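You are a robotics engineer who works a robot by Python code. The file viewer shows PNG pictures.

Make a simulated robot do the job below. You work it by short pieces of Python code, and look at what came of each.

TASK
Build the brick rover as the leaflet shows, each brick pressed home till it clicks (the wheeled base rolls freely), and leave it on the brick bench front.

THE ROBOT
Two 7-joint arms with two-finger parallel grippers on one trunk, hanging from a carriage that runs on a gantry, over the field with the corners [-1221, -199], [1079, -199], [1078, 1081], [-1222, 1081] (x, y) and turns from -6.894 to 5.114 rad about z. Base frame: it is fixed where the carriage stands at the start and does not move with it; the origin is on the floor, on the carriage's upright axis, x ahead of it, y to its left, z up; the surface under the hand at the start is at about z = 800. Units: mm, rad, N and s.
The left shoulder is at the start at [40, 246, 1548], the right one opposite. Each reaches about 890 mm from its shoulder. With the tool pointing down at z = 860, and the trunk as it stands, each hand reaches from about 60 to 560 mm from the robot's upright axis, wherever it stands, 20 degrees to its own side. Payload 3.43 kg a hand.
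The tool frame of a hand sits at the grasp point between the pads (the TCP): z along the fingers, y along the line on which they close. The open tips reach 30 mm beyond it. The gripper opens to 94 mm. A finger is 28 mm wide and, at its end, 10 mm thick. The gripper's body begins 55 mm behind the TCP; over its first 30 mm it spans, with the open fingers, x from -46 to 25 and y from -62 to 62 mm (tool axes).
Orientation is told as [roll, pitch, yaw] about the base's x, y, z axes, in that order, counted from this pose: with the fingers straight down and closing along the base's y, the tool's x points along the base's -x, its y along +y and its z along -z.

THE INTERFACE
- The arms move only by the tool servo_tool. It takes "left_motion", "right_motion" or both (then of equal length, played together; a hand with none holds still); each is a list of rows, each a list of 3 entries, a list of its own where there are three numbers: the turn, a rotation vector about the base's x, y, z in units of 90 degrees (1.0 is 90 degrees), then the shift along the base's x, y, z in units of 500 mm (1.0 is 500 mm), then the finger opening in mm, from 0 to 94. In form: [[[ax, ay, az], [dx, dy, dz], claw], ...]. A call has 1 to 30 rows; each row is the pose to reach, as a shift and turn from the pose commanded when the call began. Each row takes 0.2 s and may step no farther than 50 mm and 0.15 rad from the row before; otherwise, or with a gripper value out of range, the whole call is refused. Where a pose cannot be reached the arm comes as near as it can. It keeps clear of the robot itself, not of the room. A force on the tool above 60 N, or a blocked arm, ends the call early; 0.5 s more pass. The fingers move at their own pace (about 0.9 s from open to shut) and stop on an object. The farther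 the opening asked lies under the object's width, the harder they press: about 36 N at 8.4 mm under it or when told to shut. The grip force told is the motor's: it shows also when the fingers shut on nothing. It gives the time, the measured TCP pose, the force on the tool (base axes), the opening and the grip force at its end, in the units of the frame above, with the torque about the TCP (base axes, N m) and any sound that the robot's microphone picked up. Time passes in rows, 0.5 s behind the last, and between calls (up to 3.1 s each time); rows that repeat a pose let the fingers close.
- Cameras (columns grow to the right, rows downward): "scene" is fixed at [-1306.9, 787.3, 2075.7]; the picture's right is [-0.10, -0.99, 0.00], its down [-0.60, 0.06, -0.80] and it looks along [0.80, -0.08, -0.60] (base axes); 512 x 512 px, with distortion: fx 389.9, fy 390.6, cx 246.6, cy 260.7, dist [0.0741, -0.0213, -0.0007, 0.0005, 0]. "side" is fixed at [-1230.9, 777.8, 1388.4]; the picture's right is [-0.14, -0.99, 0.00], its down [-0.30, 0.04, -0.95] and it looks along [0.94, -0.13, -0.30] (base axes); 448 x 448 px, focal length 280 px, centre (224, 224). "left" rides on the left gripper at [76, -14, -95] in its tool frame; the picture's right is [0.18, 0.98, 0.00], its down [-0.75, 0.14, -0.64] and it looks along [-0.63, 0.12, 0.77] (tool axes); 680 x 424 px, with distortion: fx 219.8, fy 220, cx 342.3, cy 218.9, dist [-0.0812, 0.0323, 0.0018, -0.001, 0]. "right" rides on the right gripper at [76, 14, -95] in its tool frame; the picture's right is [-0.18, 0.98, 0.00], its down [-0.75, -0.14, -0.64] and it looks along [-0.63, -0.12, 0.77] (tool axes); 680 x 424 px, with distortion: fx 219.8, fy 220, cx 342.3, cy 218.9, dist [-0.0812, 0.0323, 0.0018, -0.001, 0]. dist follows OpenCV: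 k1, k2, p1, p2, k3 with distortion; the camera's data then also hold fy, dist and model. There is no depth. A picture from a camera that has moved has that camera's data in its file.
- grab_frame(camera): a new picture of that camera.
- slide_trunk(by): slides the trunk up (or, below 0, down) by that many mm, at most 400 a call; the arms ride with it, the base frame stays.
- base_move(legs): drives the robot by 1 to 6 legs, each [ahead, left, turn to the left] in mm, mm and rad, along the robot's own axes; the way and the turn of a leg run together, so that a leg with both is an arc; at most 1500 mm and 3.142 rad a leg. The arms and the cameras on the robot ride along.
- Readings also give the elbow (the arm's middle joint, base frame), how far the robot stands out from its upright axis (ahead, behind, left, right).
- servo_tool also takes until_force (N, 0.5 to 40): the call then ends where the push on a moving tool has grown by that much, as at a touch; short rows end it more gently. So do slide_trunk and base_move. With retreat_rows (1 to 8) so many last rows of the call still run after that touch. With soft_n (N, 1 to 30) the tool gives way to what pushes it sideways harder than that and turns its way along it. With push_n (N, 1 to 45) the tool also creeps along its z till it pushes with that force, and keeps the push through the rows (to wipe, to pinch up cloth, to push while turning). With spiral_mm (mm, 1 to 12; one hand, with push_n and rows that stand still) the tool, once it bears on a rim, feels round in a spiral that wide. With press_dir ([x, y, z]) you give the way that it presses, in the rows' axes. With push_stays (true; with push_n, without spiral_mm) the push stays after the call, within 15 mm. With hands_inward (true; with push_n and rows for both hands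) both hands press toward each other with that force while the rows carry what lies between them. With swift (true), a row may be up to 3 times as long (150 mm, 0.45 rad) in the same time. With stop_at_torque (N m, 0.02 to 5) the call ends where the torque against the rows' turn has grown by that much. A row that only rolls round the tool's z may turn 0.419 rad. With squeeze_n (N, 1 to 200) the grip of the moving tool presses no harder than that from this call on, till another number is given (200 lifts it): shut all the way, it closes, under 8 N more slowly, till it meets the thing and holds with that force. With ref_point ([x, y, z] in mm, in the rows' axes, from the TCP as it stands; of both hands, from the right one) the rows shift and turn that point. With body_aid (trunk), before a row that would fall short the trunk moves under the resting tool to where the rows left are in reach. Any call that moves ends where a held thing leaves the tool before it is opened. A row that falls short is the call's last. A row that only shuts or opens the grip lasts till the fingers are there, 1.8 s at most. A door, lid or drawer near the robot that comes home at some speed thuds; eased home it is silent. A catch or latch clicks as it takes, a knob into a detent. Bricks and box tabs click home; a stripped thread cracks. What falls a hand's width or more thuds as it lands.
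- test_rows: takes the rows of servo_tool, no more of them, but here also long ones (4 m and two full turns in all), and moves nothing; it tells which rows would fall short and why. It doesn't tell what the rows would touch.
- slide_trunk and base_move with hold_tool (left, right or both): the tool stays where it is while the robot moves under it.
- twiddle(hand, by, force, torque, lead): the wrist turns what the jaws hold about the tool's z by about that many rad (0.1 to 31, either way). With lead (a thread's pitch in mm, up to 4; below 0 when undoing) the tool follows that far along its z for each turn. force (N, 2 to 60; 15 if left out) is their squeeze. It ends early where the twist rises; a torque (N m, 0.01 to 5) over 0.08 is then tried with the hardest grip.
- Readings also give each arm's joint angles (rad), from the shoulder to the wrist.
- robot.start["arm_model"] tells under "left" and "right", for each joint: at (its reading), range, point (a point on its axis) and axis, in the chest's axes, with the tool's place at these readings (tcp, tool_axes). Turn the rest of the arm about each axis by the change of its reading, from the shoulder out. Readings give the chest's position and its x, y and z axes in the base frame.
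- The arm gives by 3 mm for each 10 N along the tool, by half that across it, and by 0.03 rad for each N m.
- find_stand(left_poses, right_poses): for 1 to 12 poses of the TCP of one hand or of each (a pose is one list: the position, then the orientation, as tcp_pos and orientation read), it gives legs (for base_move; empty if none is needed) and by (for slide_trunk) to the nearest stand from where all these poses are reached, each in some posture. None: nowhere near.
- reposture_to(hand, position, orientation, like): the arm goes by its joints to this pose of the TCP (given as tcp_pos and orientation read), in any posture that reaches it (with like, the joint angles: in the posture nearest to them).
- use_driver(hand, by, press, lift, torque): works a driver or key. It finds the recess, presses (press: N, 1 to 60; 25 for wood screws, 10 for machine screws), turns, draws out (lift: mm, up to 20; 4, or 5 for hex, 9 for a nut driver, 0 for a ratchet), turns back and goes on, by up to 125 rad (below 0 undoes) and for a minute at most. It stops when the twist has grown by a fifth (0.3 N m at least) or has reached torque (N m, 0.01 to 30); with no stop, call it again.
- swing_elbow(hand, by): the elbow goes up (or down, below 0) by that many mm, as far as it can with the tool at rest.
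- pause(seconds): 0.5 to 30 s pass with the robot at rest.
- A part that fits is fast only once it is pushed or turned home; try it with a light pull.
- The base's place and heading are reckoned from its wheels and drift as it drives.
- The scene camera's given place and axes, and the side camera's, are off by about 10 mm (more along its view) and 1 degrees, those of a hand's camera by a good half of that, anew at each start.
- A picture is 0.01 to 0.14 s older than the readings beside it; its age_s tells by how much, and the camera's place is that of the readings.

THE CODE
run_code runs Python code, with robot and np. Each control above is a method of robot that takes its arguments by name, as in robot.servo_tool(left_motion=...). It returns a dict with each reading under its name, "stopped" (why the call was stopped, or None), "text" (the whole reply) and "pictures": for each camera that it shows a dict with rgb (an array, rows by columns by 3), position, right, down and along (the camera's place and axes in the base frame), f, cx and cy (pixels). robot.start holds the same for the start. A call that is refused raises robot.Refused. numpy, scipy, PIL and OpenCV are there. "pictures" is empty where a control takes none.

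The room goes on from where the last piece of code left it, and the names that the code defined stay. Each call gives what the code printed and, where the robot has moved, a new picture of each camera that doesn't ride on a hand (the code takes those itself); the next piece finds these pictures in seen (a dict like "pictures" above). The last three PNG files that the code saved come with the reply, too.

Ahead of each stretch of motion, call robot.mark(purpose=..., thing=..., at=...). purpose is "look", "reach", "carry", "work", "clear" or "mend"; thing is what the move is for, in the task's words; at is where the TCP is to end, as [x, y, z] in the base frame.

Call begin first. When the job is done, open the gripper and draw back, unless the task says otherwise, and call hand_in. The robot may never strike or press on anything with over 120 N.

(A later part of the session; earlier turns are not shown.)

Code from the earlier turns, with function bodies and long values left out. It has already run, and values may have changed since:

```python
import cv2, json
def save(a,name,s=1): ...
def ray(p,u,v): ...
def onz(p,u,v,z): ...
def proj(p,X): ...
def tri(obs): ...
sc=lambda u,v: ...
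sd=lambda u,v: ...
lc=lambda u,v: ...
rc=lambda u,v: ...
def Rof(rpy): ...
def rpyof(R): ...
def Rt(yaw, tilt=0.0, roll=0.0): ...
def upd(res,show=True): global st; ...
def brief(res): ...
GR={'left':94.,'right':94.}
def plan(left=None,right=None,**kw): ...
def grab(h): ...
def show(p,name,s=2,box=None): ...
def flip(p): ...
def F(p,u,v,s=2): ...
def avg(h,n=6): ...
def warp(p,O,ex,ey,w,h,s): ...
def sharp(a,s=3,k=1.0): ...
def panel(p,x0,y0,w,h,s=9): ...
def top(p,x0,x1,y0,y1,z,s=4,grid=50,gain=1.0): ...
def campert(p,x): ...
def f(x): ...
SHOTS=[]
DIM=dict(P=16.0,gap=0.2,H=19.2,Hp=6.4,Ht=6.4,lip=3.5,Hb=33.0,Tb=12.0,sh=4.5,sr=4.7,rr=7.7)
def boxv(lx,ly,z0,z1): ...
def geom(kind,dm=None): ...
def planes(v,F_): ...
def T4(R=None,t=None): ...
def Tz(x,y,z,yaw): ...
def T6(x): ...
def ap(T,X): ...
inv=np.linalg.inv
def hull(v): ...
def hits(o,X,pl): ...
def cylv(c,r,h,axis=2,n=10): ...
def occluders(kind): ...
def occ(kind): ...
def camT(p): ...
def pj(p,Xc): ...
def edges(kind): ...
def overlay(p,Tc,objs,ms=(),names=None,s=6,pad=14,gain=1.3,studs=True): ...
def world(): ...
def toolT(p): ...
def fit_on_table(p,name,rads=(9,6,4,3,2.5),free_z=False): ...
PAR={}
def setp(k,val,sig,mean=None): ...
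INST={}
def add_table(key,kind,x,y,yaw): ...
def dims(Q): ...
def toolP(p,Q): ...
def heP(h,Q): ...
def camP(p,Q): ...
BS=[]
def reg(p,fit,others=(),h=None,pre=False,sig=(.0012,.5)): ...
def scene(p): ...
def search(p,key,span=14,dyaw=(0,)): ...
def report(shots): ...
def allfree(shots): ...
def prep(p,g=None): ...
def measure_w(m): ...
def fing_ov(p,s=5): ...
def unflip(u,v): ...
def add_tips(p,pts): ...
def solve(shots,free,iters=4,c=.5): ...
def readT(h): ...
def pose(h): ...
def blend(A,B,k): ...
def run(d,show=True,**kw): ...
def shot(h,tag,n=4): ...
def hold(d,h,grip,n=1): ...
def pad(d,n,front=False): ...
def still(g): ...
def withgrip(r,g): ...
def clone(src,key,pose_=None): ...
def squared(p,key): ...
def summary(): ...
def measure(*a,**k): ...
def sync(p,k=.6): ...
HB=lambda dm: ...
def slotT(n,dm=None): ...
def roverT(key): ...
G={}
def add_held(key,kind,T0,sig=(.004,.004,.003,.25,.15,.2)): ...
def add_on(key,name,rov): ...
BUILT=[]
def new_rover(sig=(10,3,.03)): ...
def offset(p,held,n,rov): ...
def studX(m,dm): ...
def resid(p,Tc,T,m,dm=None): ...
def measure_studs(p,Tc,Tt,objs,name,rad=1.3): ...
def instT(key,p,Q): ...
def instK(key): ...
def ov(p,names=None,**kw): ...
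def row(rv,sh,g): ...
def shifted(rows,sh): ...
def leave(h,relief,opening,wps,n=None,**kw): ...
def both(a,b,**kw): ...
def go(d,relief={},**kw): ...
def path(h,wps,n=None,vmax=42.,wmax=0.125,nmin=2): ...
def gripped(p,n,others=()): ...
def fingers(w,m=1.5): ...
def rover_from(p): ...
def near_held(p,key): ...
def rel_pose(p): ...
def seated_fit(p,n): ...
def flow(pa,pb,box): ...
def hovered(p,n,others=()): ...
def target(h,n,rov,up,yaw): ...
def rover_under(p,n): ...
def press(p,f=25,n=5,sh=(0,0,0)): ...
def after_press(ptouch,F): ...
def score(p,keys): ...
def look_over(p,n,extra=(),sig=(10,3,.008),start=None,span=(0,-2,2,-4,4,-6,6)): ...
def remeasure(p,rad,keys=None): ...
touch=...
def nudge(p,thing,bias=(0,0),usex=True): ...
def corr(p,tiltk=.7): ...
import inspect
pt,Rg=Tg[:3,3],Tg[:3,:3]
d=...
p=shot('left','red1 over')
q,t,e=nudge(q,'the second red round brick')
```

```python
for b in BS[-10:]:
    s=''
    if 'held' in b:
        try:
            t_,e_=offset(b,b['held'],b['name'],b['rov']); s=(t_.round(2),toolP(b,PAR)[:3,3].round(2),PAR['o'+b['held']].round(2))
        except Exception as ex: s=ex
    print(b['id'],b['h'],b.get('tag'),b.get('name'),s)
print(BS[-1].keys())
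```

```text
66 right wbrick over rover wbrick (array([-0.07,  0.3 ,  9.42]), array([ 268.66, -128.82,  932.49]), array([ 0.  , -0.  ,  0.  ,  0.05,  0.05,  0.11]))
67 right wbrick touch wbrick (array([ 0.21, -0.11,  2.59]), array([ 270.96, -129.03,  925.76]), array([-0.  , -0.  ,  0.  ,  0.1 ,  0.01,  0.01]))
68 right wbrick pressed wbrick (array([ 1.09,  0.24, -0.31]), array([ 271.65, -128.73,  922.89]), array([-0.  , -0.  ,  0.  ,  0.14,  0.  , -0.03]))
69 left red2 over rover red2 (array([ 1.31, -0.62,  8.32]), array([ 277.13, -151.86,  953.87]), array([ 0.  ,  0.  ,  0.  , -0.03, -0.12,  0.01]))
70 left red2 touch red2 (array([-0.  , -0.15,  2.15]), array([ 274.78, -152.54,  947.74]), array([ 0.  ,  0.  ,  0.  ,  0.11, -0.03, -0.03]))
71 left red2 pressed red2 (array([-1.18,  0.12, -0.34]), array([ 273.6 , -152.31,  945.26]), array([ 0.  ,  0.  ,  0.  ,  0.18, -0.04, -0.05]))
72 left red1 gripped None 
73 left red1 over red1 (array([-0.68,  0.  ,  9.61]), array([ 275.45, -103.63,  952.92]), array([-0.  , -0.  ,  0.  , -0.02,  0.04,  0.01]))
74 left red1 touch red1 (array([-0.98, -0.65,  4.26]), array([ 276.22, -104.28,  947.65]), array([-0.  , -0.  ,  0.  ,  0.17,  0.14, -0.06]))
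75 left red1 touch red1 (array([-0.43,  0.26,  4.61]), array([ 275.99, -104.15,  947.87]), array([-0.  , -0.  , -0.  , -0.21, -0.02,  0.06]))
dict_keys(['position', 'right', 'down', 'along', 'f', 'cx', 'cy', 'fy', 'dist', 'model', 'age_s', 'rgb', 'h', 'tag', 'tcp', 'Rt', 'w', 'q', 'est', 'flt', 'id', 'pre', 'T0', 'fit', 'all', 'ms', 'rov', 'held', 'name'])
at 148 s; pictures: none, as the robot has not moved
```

```python
for b in BS:
    if 'held' in b and 'touch' in b['tag']:
        t_,e_=offset(b,b['held'],b['name'],b['rov']); print(b['id'],b['h'],b['tag'],t_.round(2))
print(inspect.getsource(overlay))
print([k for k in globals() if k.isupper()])
for b in (BS[-6],BS[-1]):
    Th=inv(toolP(b,PAR))@instT(b['held'],b,PAR);print(b['tag'],Th[:3,3].round(2),b['w'])
a=BS[-6]['rgb'];b_=BS[-1]['rgb']
save(np.hstack([flip(a)[130:290,250:390] if False else a[150:290,270:410],b_[150:290,270:410]]),'a.png',6)
```

```text
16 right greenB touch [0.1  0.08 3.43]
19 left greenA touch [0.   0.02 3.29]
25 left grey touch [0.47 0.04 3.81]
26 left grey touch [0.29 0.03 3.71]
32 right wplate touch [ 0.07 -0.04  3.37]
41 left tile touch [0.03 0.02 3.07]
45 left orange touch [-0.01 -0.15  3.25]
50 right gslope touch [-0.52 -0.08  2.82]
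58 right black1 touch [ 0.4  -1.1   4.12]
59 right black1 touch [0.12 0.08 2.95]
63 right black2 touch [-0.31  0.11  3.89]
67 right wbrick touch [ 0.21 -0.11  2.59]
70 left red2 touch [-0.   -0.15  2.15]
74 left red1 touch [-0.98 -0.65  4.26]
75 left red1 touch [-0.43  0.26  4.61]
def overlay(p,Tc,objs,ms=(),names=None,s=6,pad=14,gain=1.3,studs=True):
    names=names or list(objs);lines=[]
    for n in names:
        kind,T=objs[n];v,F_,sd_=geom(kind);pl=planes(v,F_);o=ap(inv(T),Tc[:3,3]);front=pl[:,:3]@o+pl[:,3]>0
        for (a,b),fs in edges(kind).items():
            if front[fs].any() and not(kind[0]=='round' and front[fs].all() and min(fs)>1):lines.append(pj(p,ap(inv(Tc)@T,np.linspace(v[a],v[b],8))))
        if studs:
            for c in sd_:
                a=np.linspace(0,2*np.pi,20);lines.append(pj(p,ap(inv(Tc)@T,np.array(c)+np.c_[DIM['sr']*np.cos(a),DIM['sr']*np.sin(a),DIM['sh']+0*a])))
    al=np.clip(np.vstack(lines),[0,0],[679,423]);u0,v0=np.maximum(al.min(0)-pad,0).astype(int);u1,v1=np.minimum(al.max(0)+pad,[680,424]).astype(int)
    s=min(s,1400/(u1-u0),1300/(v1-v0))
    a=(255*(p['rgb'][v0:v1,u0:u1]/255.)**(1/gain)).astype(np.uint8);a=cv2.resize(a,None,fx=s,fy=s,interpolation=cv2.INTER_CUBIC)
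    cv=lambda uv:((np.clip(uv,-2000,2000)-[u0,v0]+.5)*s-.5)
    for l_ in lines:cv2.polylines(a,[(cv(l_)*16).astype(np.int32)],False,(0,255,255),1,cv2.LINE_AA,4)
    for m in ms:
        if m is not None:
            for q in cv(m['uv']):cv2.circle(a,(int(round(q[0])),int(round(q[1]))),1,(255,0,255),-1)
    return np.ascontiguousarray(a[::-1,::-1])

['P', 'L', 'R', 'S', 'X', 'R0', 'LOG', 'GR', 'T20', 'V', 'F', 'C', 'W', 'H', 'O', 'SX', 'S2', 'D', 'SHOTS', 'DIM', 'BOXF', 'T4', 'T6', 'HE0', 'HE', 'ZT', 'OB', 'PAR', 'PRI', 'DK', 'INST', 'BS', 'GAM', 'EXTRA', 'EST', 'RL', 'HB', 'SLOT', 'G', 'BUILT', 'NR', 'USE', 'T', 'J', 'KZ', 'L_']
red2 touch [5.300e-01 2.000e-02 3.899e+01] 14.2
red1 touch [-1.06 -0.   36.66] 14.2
at 148 s; pictures: a.png
```

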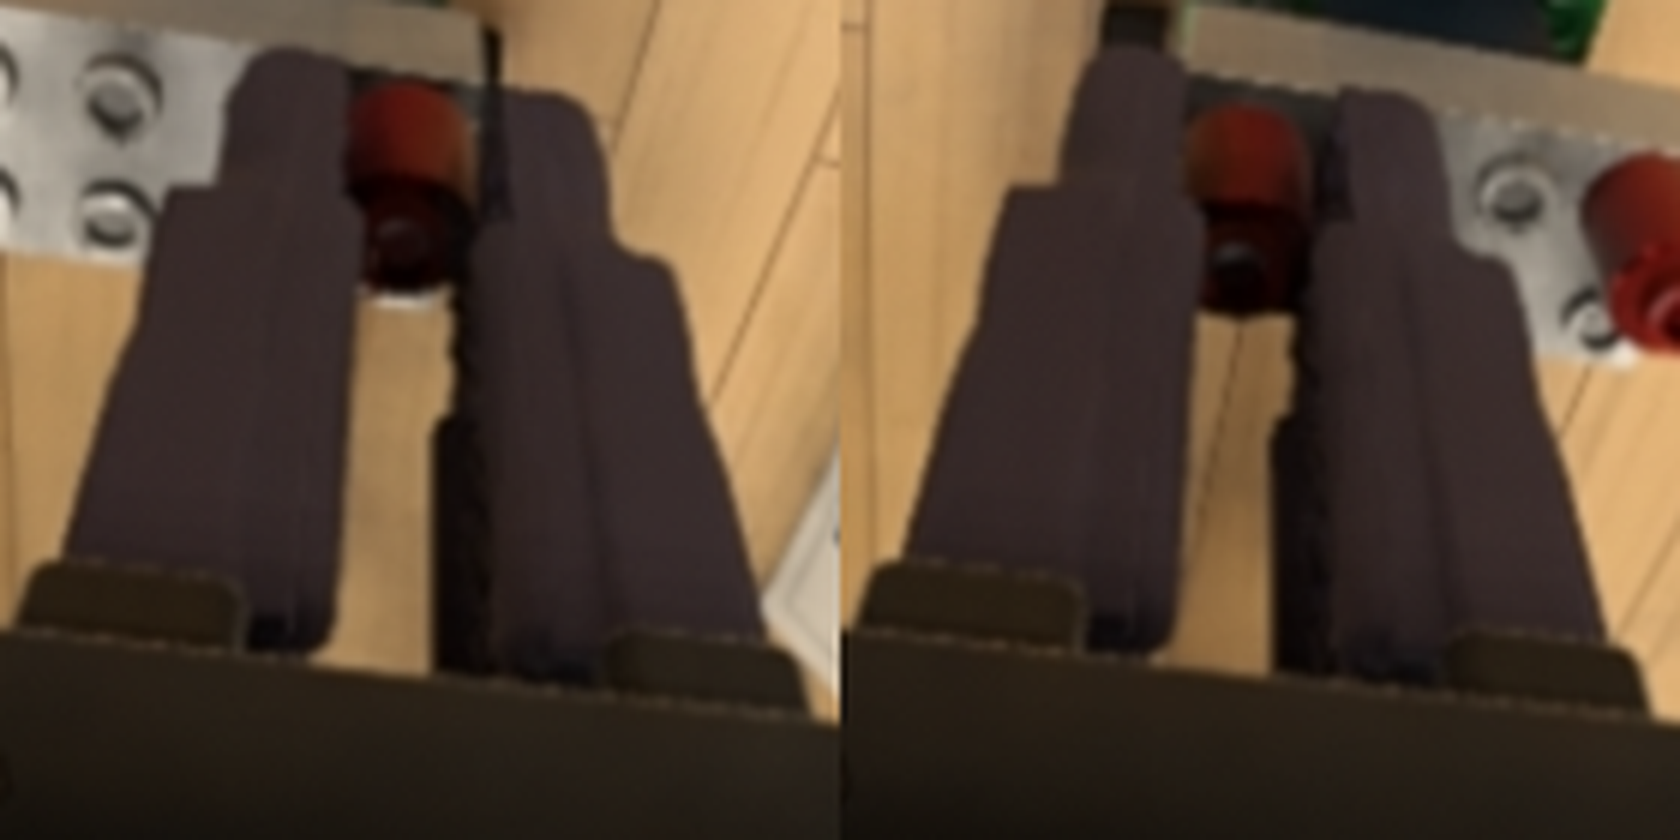

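```python
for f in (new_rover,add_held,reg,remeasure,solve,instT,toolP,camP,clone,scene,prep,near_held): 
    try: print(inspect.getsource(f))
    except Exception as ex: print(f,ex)
print(DIM)
for b in BS:
    if 'gripped' in b['tag']: print(b['id'],b['tag'],b['tcp'],toolP(b,PAR)[:3,3].round(2))
print(PAR['ored1'],PAR['ored1_g'],PAR.get('ored2_g'),INST['red1'],INST['red1_g'])
```

```text
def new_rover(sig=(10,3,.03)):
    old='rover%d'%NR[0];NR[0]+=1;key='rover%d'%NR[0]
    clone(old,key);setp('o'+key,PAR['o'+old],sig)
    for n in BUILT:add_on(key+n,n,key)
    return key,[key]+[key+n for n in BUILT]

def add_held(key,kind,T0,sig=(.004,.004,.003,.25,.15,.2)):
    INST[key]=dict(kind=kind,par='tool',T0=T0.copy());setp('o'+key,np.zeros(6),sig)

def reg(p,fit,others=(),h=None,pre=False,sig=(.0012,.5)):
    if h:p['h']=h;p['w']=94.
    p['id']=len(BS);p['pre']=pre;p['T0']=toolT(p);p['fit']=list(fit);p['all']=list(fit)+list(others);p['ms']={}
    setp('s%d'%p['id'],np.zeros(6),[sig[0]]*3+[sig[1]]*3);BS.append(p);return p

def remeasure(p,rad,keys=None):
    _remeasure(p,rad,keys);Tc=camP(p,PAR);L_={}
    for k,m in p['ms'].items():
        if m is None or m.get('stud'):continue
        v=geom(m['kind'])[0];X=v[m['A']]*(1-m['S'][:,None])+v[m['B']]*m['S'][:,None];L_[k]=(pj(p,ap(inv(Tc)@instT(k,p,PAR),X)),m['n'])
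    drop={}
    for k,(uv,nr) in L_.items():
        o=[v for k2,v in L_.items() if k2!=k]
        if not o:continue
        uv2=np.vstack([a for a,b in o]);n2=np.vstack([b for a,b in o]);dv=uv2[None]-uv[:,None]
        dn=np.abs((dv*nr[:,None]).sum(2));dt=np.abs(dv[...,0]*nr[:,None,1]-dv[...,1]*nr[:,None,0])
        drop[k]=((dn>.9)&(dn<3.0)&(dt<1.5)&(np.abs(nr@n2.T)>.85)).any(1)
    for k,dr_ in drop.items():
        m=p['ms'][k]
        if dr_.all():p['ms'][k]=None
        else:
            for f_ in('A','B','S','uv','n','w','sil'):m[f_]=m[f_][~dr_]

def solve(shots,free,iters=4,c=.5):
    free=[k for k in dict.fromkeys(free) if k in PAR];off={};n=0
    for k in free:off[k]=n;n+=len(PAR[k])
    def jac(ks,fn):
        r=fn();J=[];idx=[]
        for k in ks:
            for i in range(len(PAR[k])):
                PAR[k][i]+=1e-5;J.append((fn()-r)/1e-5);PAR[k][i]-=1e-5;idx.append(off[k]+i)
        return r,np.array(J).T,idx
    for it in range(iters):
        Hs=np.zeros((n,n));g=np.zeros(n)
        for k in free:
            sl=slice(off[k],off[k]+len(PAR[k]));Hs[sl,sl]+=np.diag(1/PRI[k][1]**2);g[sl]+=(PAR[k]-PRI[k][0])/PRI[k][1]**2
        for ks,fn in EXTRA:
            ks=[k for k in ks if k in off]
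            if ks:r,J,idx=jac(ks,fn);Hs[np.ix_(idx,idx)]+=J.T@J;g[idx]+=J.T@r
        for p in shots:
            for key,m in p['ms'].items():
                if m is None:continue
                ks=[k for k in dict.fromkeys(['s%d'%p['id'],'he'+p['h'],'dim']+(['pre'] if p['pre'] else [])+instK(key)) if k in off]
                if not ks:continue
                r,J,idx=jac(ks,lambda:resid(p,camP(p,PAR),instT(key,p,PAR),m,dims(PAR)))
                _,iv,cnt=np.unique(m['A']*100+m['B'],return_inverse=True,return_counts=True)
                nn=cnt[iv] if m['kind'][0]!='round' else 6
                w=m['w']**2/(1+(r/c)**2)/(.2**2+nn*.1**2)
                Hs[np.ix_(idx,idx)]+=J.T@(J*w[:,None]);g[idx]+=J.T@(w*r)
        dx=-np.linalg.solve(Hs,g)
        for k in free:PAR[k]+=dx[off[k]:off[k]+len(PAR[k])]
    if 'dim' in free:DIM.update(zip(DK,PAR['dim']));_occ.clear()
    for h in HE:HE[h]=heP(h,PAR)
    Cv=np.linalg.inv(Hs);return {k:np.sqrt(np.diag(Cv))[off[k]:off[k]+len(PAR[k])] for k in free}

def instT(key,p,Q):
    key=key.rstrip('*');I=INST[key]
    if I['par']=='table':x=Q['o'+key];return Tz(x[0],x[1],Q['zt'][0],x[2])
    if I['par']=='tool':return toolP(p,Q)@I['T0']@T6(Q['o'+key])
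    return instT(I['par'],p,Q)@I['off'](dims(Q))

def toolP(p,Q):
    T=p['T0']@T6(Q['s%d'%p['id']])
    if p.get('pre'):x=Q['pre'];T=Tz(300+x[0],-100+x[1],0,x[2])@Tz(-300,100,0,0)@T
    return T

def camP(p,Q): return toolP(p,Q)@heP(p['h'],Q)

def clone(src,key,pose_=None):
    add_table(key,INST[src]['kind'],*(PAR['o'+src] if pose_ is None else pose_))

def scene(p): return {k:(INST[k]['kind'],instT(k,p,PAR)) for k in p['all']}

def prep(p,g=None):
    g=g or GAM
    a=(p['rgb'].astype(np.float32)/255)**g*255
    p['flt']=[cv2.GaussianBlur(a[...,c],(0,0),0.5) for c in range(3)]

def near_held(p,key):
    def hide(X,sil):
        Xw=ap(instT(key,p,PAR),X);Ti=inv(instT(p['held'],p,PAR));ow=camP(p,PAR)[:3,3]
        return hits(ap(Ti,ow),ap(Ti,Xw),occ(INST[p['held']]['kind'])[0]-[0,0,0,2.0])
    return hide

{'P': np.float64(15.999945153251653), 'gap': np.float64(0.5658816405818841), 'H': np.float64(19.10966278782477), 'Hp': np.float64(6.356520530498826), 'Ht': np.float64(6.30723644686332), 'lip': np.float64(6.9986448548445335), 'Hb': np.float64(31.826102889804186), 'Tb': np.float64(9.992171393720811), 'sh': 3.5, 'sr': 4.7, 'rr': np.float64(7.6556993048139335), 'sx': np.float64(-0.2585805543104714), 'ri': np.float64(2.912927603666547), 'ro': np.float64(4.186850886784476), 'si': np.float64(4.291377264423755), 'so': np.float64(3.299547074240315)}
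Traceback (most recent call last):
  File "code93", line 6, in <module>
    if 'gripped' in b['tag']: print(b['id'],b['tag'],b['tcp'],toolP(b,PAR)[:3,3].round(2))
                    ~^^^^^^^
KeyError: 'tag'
at 148 s; pictures: none, as the robot has not moved
```

```python
for b in BS:
    if 'gripped' in b.get('tag',''): print(b['id'],b['tag'],b['tcp'],toolP(b,PAR)[:3,3].round(2))
print(PAR['ored1'],PAR['ored1_g'],PAR.get('ored2_g'))
pr=shot('right','red1 from behind',8)
rov=q['rov'];keys=[rov]+[rov+n for n in BUILT]
hid={k:INST[k].pop('hide',None) for k in keys}
# free copy of the held brick, tied to the rover
off0=inv(roverT(rov))@instT(q['held'],q,PAR)
INST['r1try']=dict(kind=INST['red1']['kind'],par=rov,off=lambda d_,o=off0:o)
reg(pr,keys,others=['r1try'],sig=(.004,1.5))
for rad in (4,3,2.5,2.0):
    remeasure(pr,rad);solve([pr],['s%d'%pr['id']],3)
report([pr]);print(PAR['s%d'%pr['id']])
save(ov(pr,[rov+'wbrick',rov+'red2','r1try'],s=14,studs=True),'a.png')
```

```text
9 base gripped [ 513.5 -185.3  845.6] [ 513.74 -184.67  845.95]
12 greenB gripped [-154.2  -94.5  831.6] [-154.39  -93.64  831.7 ]
14 greenA gripped [ 684.8 -119.   833.6] [ 685.07 -117.73  832.6 ]
22 grey gripped [459.2  -7.8 834.3] [458.71  -7.34 833.78]
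23 wplate gripped [ -21.1 -262.1  829.8] [ -20.83 -261.49  829.52]
37 tile gripped [ 757.3 -144.8  829. ] [ 756.96 -143.58  829.67]
38 gslope gripped [-169.1  -32.7  833.3] [-168.37  -32.67  831.83]
43 orange gripped [443.  -94.  835.8] [443.4  -94.17 835.61]
52 red2 gripped [586.4  -3.8 837.3] [586.66  -3.45 836.94]
55 black1 gripped [ 65.8 -94.1 837.7] [ 65.38 -94.5  836.68]
61 black2 gripped [ -70.6 -156.5  836.6] [ -69.99 -157.22  835.99]
65 wbrick gripped [ 42.4 -14.2 834.8] [ 41.93 -13.94 833.75]
72 red1 gripped [394.5 -72.2 834.8] [395.22 -72.22 834.7 ]
[394.17973703 -72.82793549  -0.63857354] [394.41765613 -72.15864632  -0.74637904] [ 5.87126116e+02 -3.34754210e+00  1.56165664e-01]
76 right [ 1.65 -0.59  0.97] {'rover46': (48, 0.24), 'rover46greenB': (58, 0.35), 'rover46gslope': (111, 0.14), 'rover46black1': (3, 0.28), 'rover46black2': (27, 0.08), 'rover46wbrick': (97, 0.28), 'rover46red2': (33, 0.43)}
[ 2.06213720e-03  6.24650190e-04 -1.57259605e-03  1.65344063e+00
 -5.90073290e-01  9.71240928e-01]
at 148 s; pictures: a.png
```

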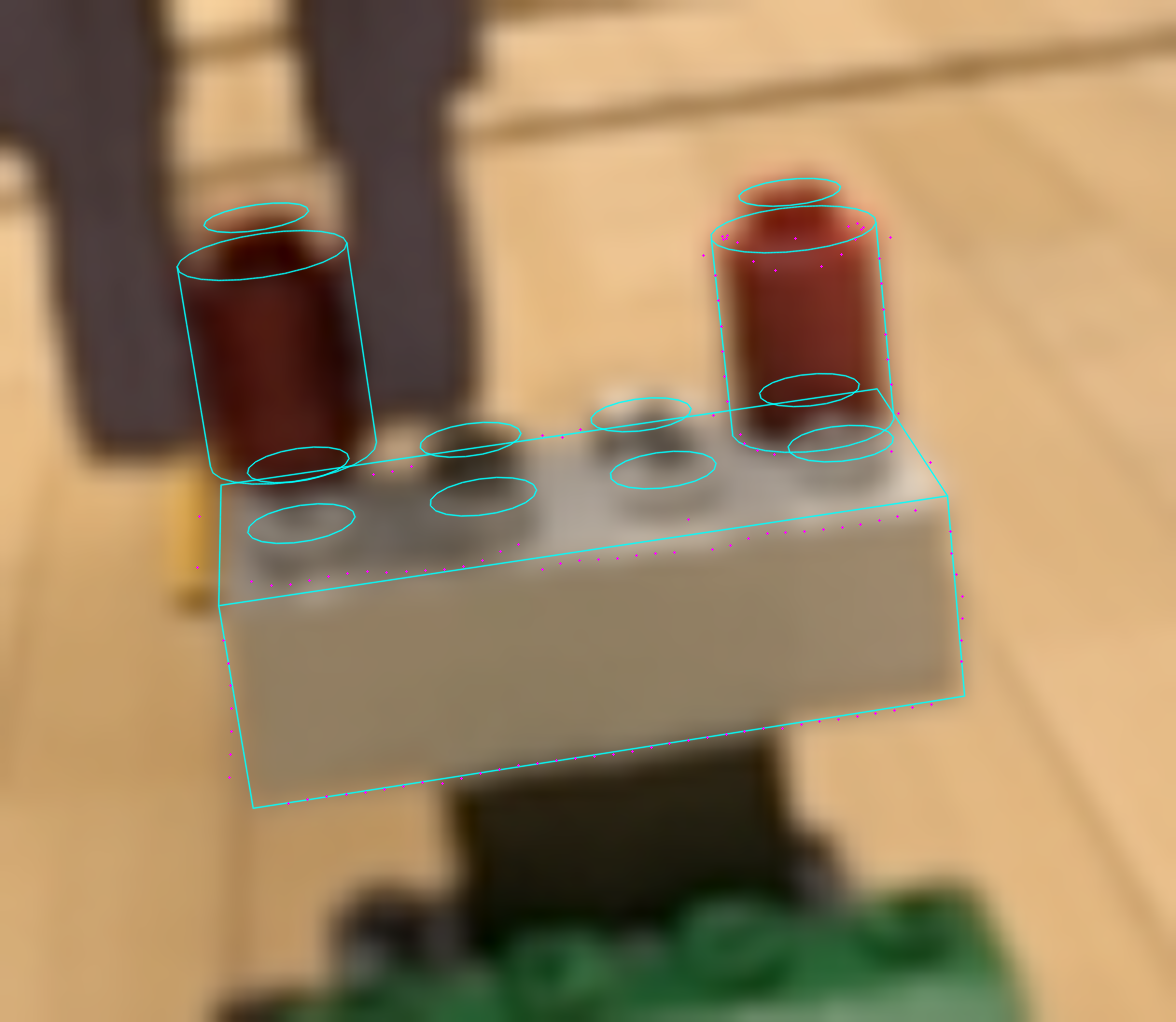

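```python
from scipy.optimize import least_squares
from scipy.ndimage import map_coordinates
# compare the two red bricks in the right picture by the outline of their tops (luminance)
def prof(p,T,zs):
    Tc=camP(p,PAR);out=[]
    Y=p['rgb'].astype(float)@[.3,.59,.11]
    for z in zs:
        X=ap(T,np.c_[np.zeros(5),np.linspace(-2,2,5),np.full(5,z)]);uv=pj(p,ap(inv(Tc),X))
        out.append(map_coordinates(Y,[uv[:,1],uv[:,0]],order=3).mean())
    return np.array(out)
zs=np.arange(17,29,.25)
T1=instT('r1try',pr,PAR);T2=instT(rov+'red2',pr,PAR)
for nm,T_ in (('red1',T1),('red2',T2)):
    y=prof(pr,T_,zs);print(nm,y.round(0)[::2]);g_=np.gradient(y);print(' steepest at z',zs[g_.argmax()], 'half',np.interp((y.min()+y[-6:].mean())/2,y[y.argmin():g_.argmax()+6],zs[y.argmin():g_.argmax()+6]))
def profy(p,T,z,ys):
    Tc=camP(p,PAR);Y=p['rgb'].astype(float)@[.3,.59,.11]
    uv=pj(p,ap(inv(Tc),ap(T,np.c_[0*ys,ys,0*ys+z])));return map_coordinates(Y,[uv[:,1],uv[:,0]],order=3)
ys=np.arange(-7,7.1,.5)
for nm,T_ in (('red1',T1),('red2',T2)):
    y=profy(pr,T_,22,ys);w=np.clip(np.percentile(y,80)-y,0,None);print(nm,y.round(0),'centre',(w*ys).sum()/w.sum())
print('right cam',camP(pr,PAR)[:3,3],'left cam',camP(q,PAR)[:3,3],'brick',T1[:3,3])
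save(ov(q,[q['held'],rov+'wbrick',rov+'red2'],s=10,studs=True),'a.png')
```

```text
red1 [ 17.  15.  12.  11.  10.  11.  14.  20.  29.  42.  57.  75.  93. 110.
 124. 133. 136. 134. 128. 121. 119. 122. 132. 145.]
 steepest at z 22.75 half 22.4511053607333
red2 [ 58.  56.  51.  47.  43.  40.  40.  42.  47.  56.  69.  84. 102. 120.
 137. 152. 163. 171. 175. 176. 176. 176. 175. 174.]
 steepest at z 23.25 half 23.14410552512473
red1 [105. 118. 123. 121. 114. 102.  90.  78.  69.  61.  56.  53.  51.  51.
  53.  55.  59.  63.  67.  71.  74.  78.  82.  86.  88.  86.  81.  73.
  62.] centre 0.8890935668666984
red2 [175. 174. 170. 163. 151. 136. 119. 104.  90.  79.  72.  68.  67.  68.
  68.  68.  67.  67.  69.  74.  84.  96. 110. 125. 139. 151. 161. 169.
 175.] centre 0.1908386490264742
right cam [   4.70369554 -115.70146857 1001.03268978] left cam [ 348.09414222  -93.05937805 1041.5666232 ] brick [ 274.97381346 -104.21507641  911.20685649]
at 148 s; pictures: a.png
```

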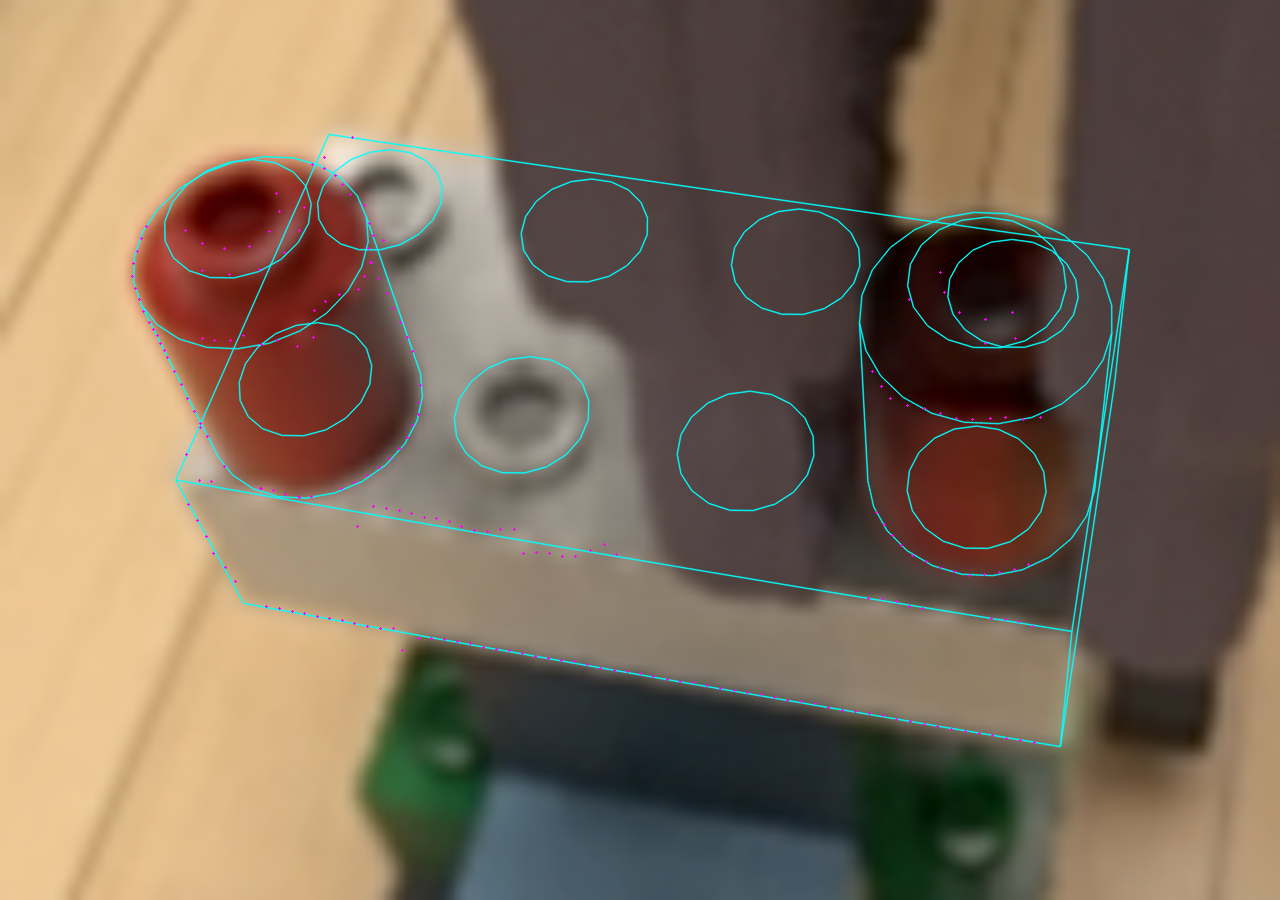

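```python
for k,v in hid.items():
    if v is not None: INST[k]['hide']=v
G['left'][:3,3]+=[-.45,0,.55]
sync(q,1);g=GR['left'];sh=np.array([.9,-.15,0]);z3=np.zeros(3)
rows=[row(z3,[0.1,0,1.2],g),row(z3,sh+[0,0,1.2],g),row(z3,sh+[0,0,0.2],g)]+[row(z3,sh-[0,0,z],g) for z in (1.2,2.6,4.0,5.4)]
robot.mark(purpose='work',thing='the second red round brick',at=(pose('left')[0]+sh-[0,0,4]).round(1).tolist())
res=run({'left_motion':rows},until_force=4)
q=shot('left','red1 touch');t,e=look_over(q,'red1',span=(0,-2,2))
save(flip(shot('right','x'))[150:320,270:400],'b.png',7)
```

```text
t 149.9 stopped: stopped in row 6 (left hand): the force on the tool changed by as much as was asked; the commanded pose now lies on the row's line, as far along as the tool got
  left [276.8, -103.8, 947.8] [-0.002, 0.0, -3.137] F [-0.1, -0.7, 1.1] T [0.04, -0.01, 0.01] w 14.2 g 36.1
  right [118.3, -125.0, 962.6] [0.004, -0.559, -0.001] F [0.7, -0.5, -0.2] T [-0.01, 0.0, -0.03] w 92.9 g 0.0
   left joints allow a turn about the tool's z of [3.316, -4.887]
   stops so far 1
   stopped in row 6 (left hand) the force on the tool changed by as much as was asked; the commanded pose now lies on the row's line, as far along as the tool got
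    left read - planned [-0.1  0.5  5.3]
starts [(356, np.float64(282.6)), (356, np.float64(282.6)), (161, np.float64(285.5))]
77 left [0.   0.02 0.51] {'held77': (25, 0.7), 'held77*': (9, 0.78), 'rover47': (163, 0.25), 'rover47*': (58, 0.28), 'rover47greenA': (43, 0.18), 'rover47greenA*': (9, 0.34), 'rover47grey': (1, 0.52), 'rover47wplate': (1, 0.91), 'rover47tile': (50, 0.14), 'rover47orange': (103, 0.31), 'rover47orange*': (38, 0.17), 'rover47black1': (6, 0.59), 'rover47black2': (34, 0.09), 'rover47wbrick': (95, 0.09), 'rover47red2': (63, 0.21), 'rover47red2*': (13, 0.22)}
rover [ 282.61 -127.8 ] 0.57 held d [ 0.    -0.002 -0.     0.592  0.061 -0.161]
offset from the seat [2.02 0.31 3.96] [-0.09 -0.15 -0.31]
at 150 s; pictures: scene, side, b.png
```

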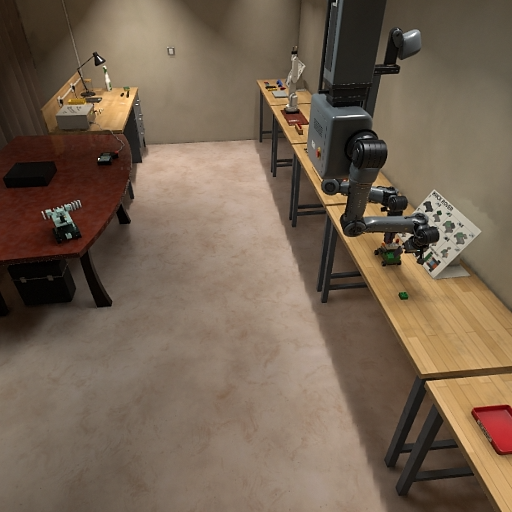

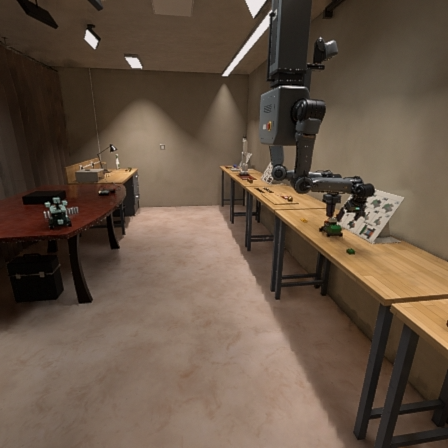

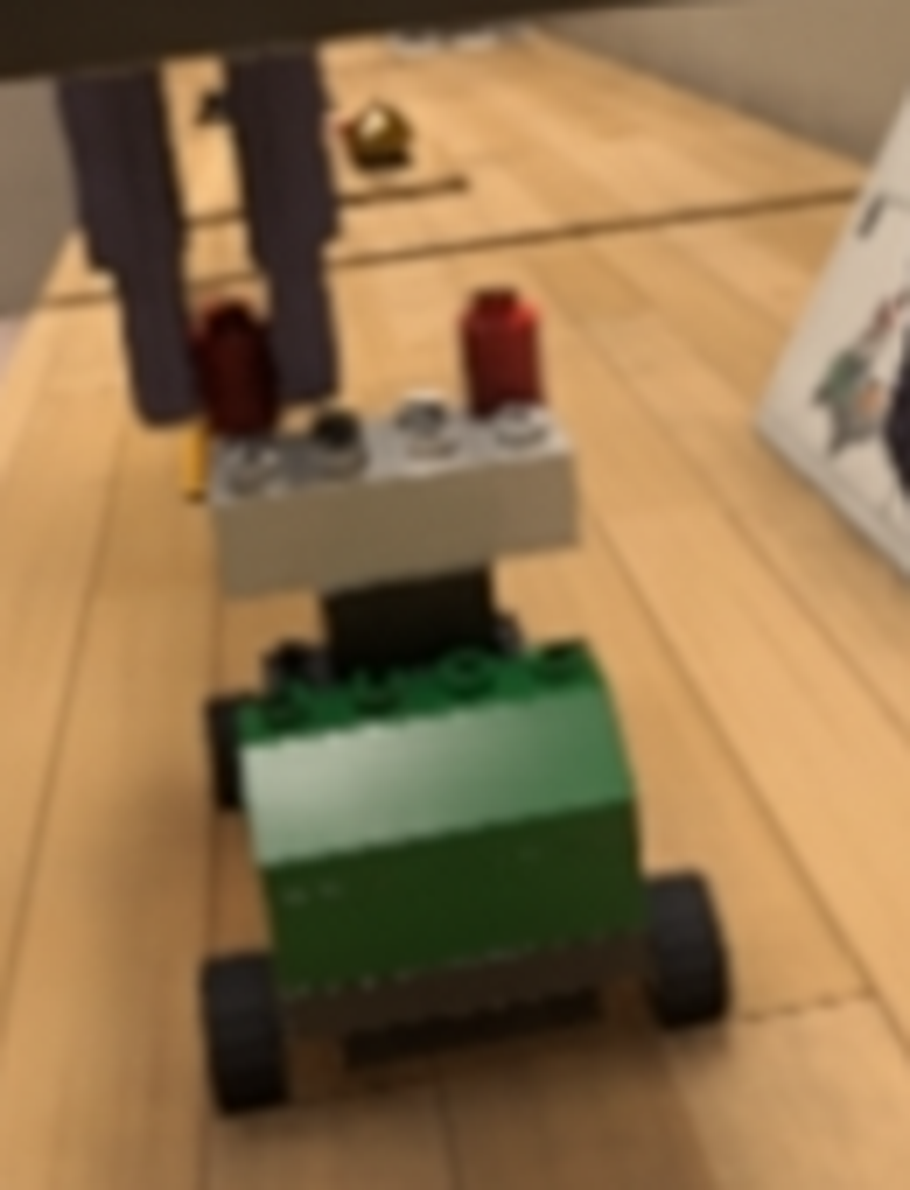

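```python
ids=[72,73,74,75,77]
ims=[(255*(BS[i]['rgb'][160:210,320:360]/255.)**(1/1.7)).astype(np.uint8) for i in ids]
save(np.hstack(ims),'a.png',8)
for i in ids:
    a=BS[i]['rgb'].astype(float);r=a[...,0]-a[...,1]
    print(i,(a[164:206,336:342,0].mean(1)).round(0).astype(int))
```

```text
72 [ 58  55  53  50  46  46  50  53  56  58  60  61  62  62  63  64  63  62
  58  55  52  50  49  46  44  44  49  52  52  50  48  47  44  37  31  29
  32  42  70 103 120 124]
73 [ 64  72  72  67  70  78  82  84  84  83  82  78  74  72  71  70  69  68
  62  46  28  20  20  25  29  30  32  34  29  22  17  15  14  14  13  13
  13  22  55  98 124 129]
74 [ 39  42  54  66  67  68  73  75  76  77  77  75  72  70  68  67  65  61
  52  37  24  19  20  24  28  29  30  31  28  22  18  16  16  15  15  15
  15  22  53  94 120 126]
75 [ 66  52  57  66  73  79  83  84  84  83  82  80  77  75  73  72  71  70
  64  46  28  20  20  25  27  28  30  32  29  22  16  15  14  13  13  13
  14  21  55 100 126 130]
77 [126 123 101  85  80  82  85  86  86  85  84  81  78  76  75  73  71  66
  56  40  26  21  22  27  30  31  33  35  32  25  19  16  15  14  14  13
  12  21  55 102 126 128]
at 150 s; pictures: a.png
```

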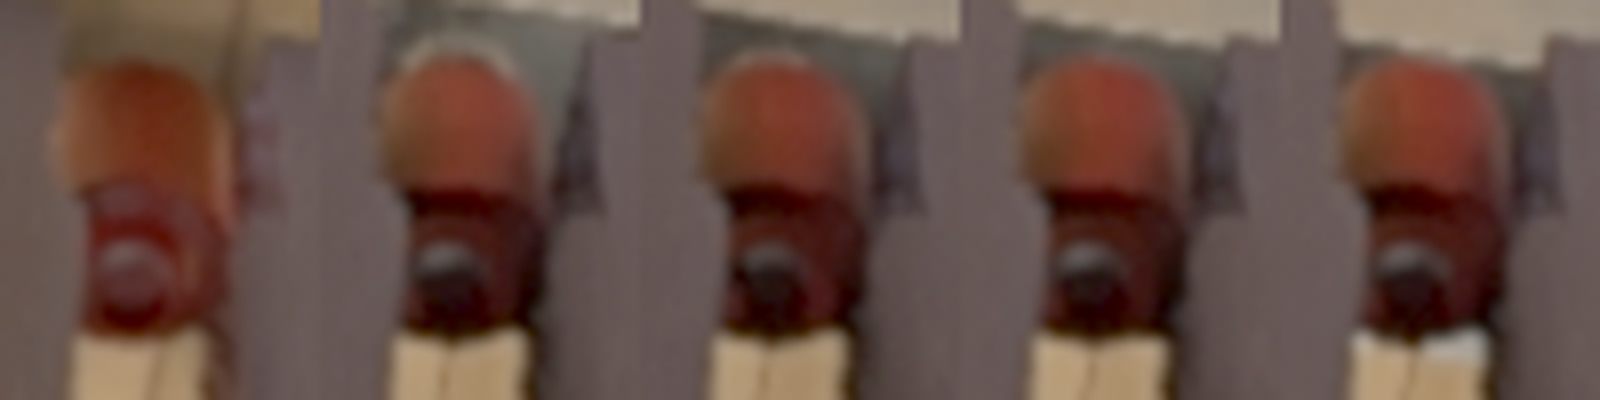

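```python
G['left'][:3,3]=[-1.45,0,37.2]
add_held.__defaults__=((1e-4,1e-4,1e-4,.02,.02,.02),)
sync(q,1);g=GR['left'];z3=np.zeros(3)
rows=[row(z3,[0,0,.7],g),row(z3,[0,0,1.5],g),row(z3,[-.9,-.2,1.9],g),row(z3,[-1.25,-.25,1.9],g)]
robot.mark(purpose='mend',thing='the second red round brick',at=(pose('left')[0]+[-1.25,-.25,1.9]).round(1).tolist())
res=run({'left_motion':rows})
q=shot('left','red1 hover',6);t,e=look_over(q,'red1',span=(0,-2,2))
save(flip(shot('right','x'))[150:320,270:400],'b.png',7)
```

```text
t 151.2 stopped: None
  left [275.9, -103.9, 951.8] [-0.002, 0.002, -3.137] F [0.1, -0.1, 0.0] T [0.02, -0.01, -0.02] w 14.2 g 36.3
  right [118.2, -124.9, 962.5] [0.004, -0.559, -0.001] F [0.5, 0.5, 0.0] T [0.02, 0.05, 0.02] w 92.9 g 0.1
   left joints allow a turn about the tool's z of [3.316, -4.887]
   stops so far 1
    left read - planned [ 0.1 -0.1  1.9]
starts [(350, np.float64(281.7)), (350, np.float64(281.7)), (140, np.float64(284.2))]
78 left [0.   0.   0.78] {'held78': (25, 0.14), 'held78*': (10, 0.27), 'rover48': (163, 0.35), 'rover48*': (48, 0.37), 'rover48greenA': (44, 0.19), 'rover48greenA*': (12, 0.38), 'rover48grey': (4, 0.1), 'rover48tile': (50, 0.16), 'rover48orange': (105, 0.21), 'rover48orange*': (35, 0.16), 'rover48black1': (7, 0.61), 'rover48black2': (35, 0.13), 'rover48wbrick': (101, 0.09), 'rover48red2': (61, 0.21), 'rover48red2*': (12, 0.18)}
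rover [ 281.67 -127.84] 0.57 held d [-0.     0.     0.     0.002 -0.001 -0.001]
offset from the seat [0.89 0.45 6.2 ] [-0.1  -0.04 -0.3 ]
at 151 s; pictures: scene, side, b.png
```

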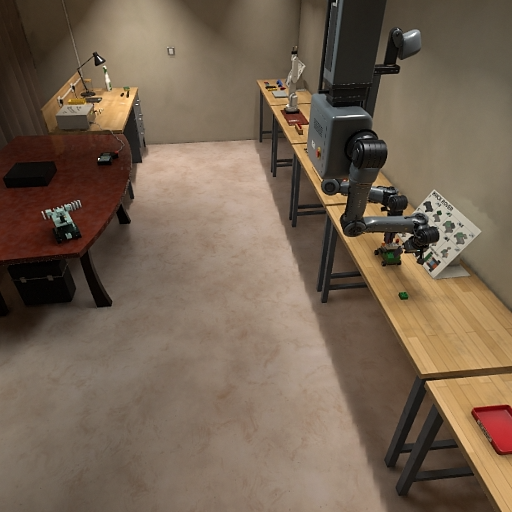

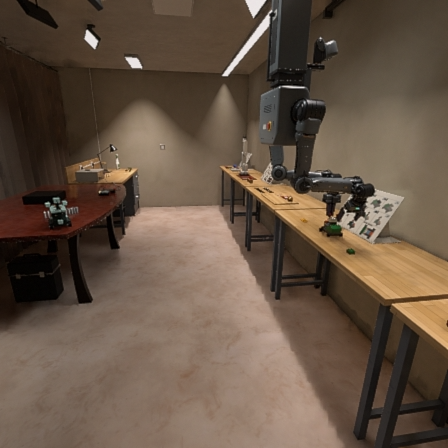

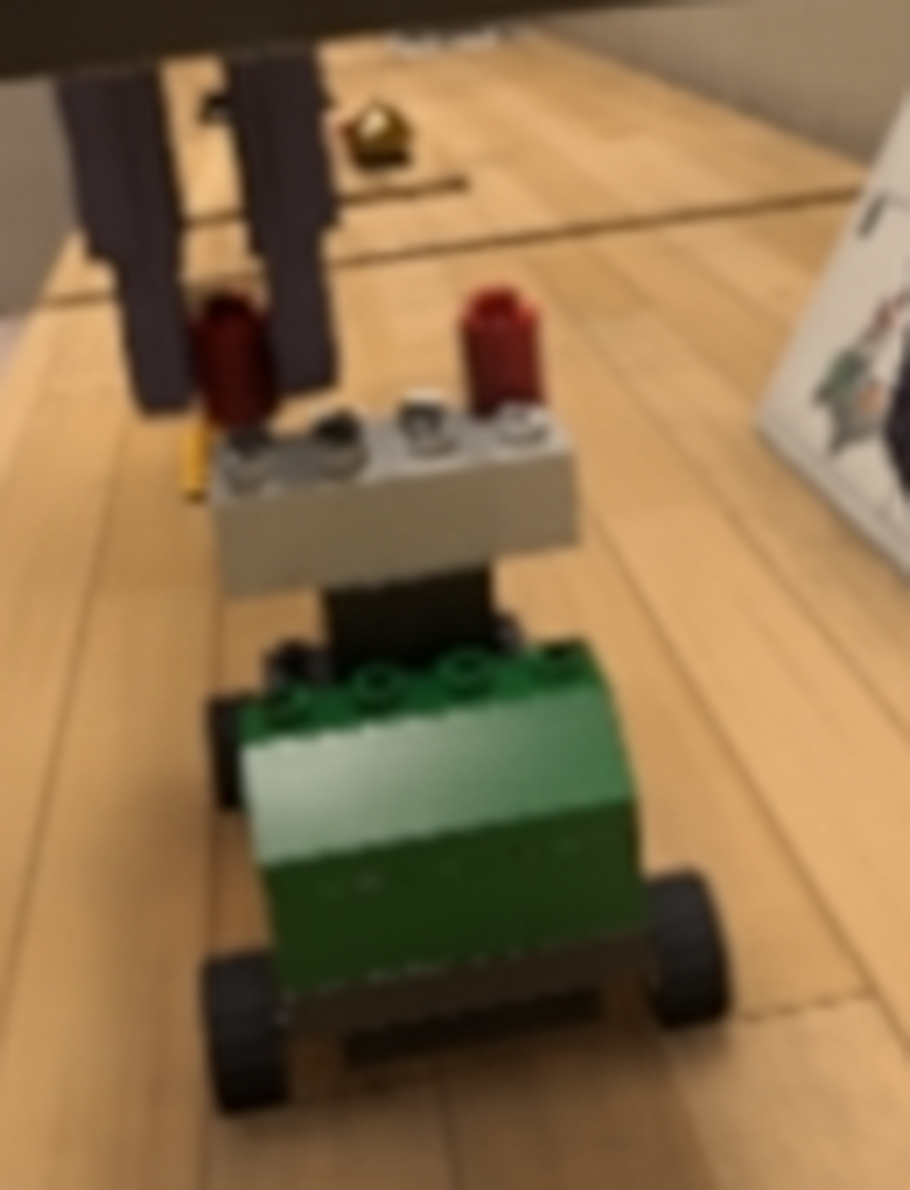

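```python
rs=[s for s in SHOTS if s['h']=='right' and s['tag']=='x'][-5:]
ls=[BS[i] for i in (73,74,75,77,78)]
ref=pr;Tc=camP(pr,PAR)
def shift(a,b,box):
    v0,v1,u0,u1=box;A=cv2.GaussianBlur(a['rgb'].astype(np.float32).mean(2),(0,0),1.0);B=cv2.GaussianBlur(b['rgb'].astype(np.float32).mean(2),(0,0),1.0)
    vv,uu=np.mgrid[v0:v1,u0:u1]
    f=lambda x:(map_coordinates(B,[vv+x[1],uu+x[0]],order=3)*x[2]-A[vv,uu]).ravel()
    return least_squares(f,[0,0,1.],loss='soft_l1',f_scale=3,diff_step=None,x_scale=[1,1,.01],jac='3-point').x[:2]
Tr=roverT(pr['fit'][0])
def uvof(X): return pj(pr,ap(inv(Tc),np.atleast_2d(X)))[0]
Xr=ap(Tr,np.array([[-64,0,40.]]))[0];c=uvof(Xr).astype(int);print(c)
Jx=uvof(Xr+[1,0,0])-uvof(Xr);Jy=uvof(Xr+[0,1,0])-uvof(Xr)
from scipy.optimize import minimize
def shift(a,b,box):
    v0,v1,u0,u1=box;A=cv2.GaussianBlur(a['rgb'].astype(np.float64).mean(2),(0,0),1.0);B=cv2.GaussianBlur(b['rgb'].astype(np.float64).mean(2),(0,0),1.0)
    vv,uu=np.mgrid[v0:v1,u0:u1]
    f=lambda x:(map_coordinates(B,[vv+x[1],uu+x[0]],order=3)*x[2]-A[vv,uu]).ravel()
    return least_squares(f,[0.01,0.01,1.],loss='soft_l1',f_scale=3).x[:2]
for s,l_ in zip(rs,ls):
    d_=shift(pr,s,(c[1]-30,c[1]+5,c[0]-42,c[0]+42));m=np.linalg.solve(np.c_[Jx,Jy],d_)
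    To=inv(roverT(l_['rov'])@slotT('red1'))@toolP(l_,PAR)@G['left']
    print(l_['id'],'rover moved',m.round(2),'offset',To[:3,3].round(2),'hand',(To[:2,3]+m).round(2),'read',l_['tcp'],np.round(l_['q'],3))
```

```text
[343 142]
73 rover moved [-0.19 -0.09] offset [-1.25 -0.07  9.12] hand [-1.45 -0.16] read [ 275.4 -104.2  954.1] [ 0.019 -0.099 -0.504  1.557 -0.963 -1.667 -0.096]
74 rover moved [ 0.24 -0.06] offset [-1.74 -0.81  3.85] hand [-1.51 -0.87] read [ 275.3 -104.7  948.2] [ 0.031 -0.087 -0.52   1.541 -0.956 -1.644 -0.089]
75 rover moved [-0.01 -0.  ] offset [-0.81  0.26  4.07] hand [-0.82  0.25] read [ 274.5 -103.4  947.9] [ 0.028 -0.086 -0.52   1.546 -0.956 -1.644 -0.089]
77 rover moved [-1.27 -0.08] offset [1.28 0.23 4.19] hand [0.01 0.14] read [ 276.8 -103.8  947.8] [ 0.026 -0.086 -0.518  1.546 -0.956 -1.644 -0.091]
78 rover moved [-1.18 -0.15] offset [0.88 0.45 6.2 ] hand [-0.3  0.3] read [ 275.9 -103.9  951.8] [ 0.023 -0.089 -0.515  1.552 -0.958 -1.653 -0.093]
at 151 s; pictures: none, as the robot has not moved
```

```python
sync(q,1)
rows=[row(z3,[0,0,-z],g) for z in (1.2,2.4,3.6,4.8,6.0,7.2,8.4)]
robot.mark(purpose='work',thing='the second red round brick',at=(pose('left')[0]-[0,0,6]).round(1).tolist())
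res=run({'left_motion':rows},until_force=4)
q=shot('left','red1 touch',6);t,e=look_over(q,'red1',span=(0,-2,2))
save(flip(shot('right','x'))[150:320,270:400],'b.png',7)
```

```text
t 152.5 stopped: stopped in row 4 (left hand): the force on the tool changed by as much as was asked; the commanded pose now lies on the row's line, as far along as the tool got
  left [277.1, -103.9, 948.9] [-0.002, 0.002, -3.137] F [0.6, -0.5, 0.6] T [0.03, 0.03, -0.04] w 14.2 g 35.5
  right [118.3, -125.0, 962.6] [0.004, -0.559, -0.001] F [-0.3, 0.1, -0.3] T [0.02, -0.01, 0.0] w 92.9 g 0.1
   left joints allow a turn about the tool's z of [3.316, -4.887]
   stops so far 1
   stopped in row 4 (left hand) the force on the tool changed by as much as was asked; the commanded pose now lies on the row's line, as far along as the tool got
    left read - planned [ 1.4 -0.5  7.3]
starts [(351, np.float64(282.9)), (350, np.float64(282.9)), (352, np.float64(282.9))]
79 left [-0.    0.01  0.81] {'held79': (25, 0.44), 'held79*': (10, 0.31), 'rover49': (162, 0.24), 'rover49*': (49, 0.34), 'rover49greenA': (40, 0.17), 'rover49greenA*': (11, 0.29), 'rover49grey': (1, 0.54), 'rover49wplate': (1, 0.79), 'rover49tile': (50, 0.14), 'rover49orange': (105, 0.27), 'rover49orange*': (38, 0.18), 'rover49black1': (4, 0.98), 'rover49black2': (31, 0.08), 'rover49wbrick': (96, 0.08), 'rover49red2': (64, 0.22), 'rover49red2*': (12, 0.25)}
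rover [ 282.88 -127.53] 0.6 held d [-0.     0.     0.     0.005 -0.001 -0.002]
offset from the seat [1.41 0.24 4.24] [-0.08 -0.04 -0.33]
at 153 s; pictures: scene, side, b.png
```

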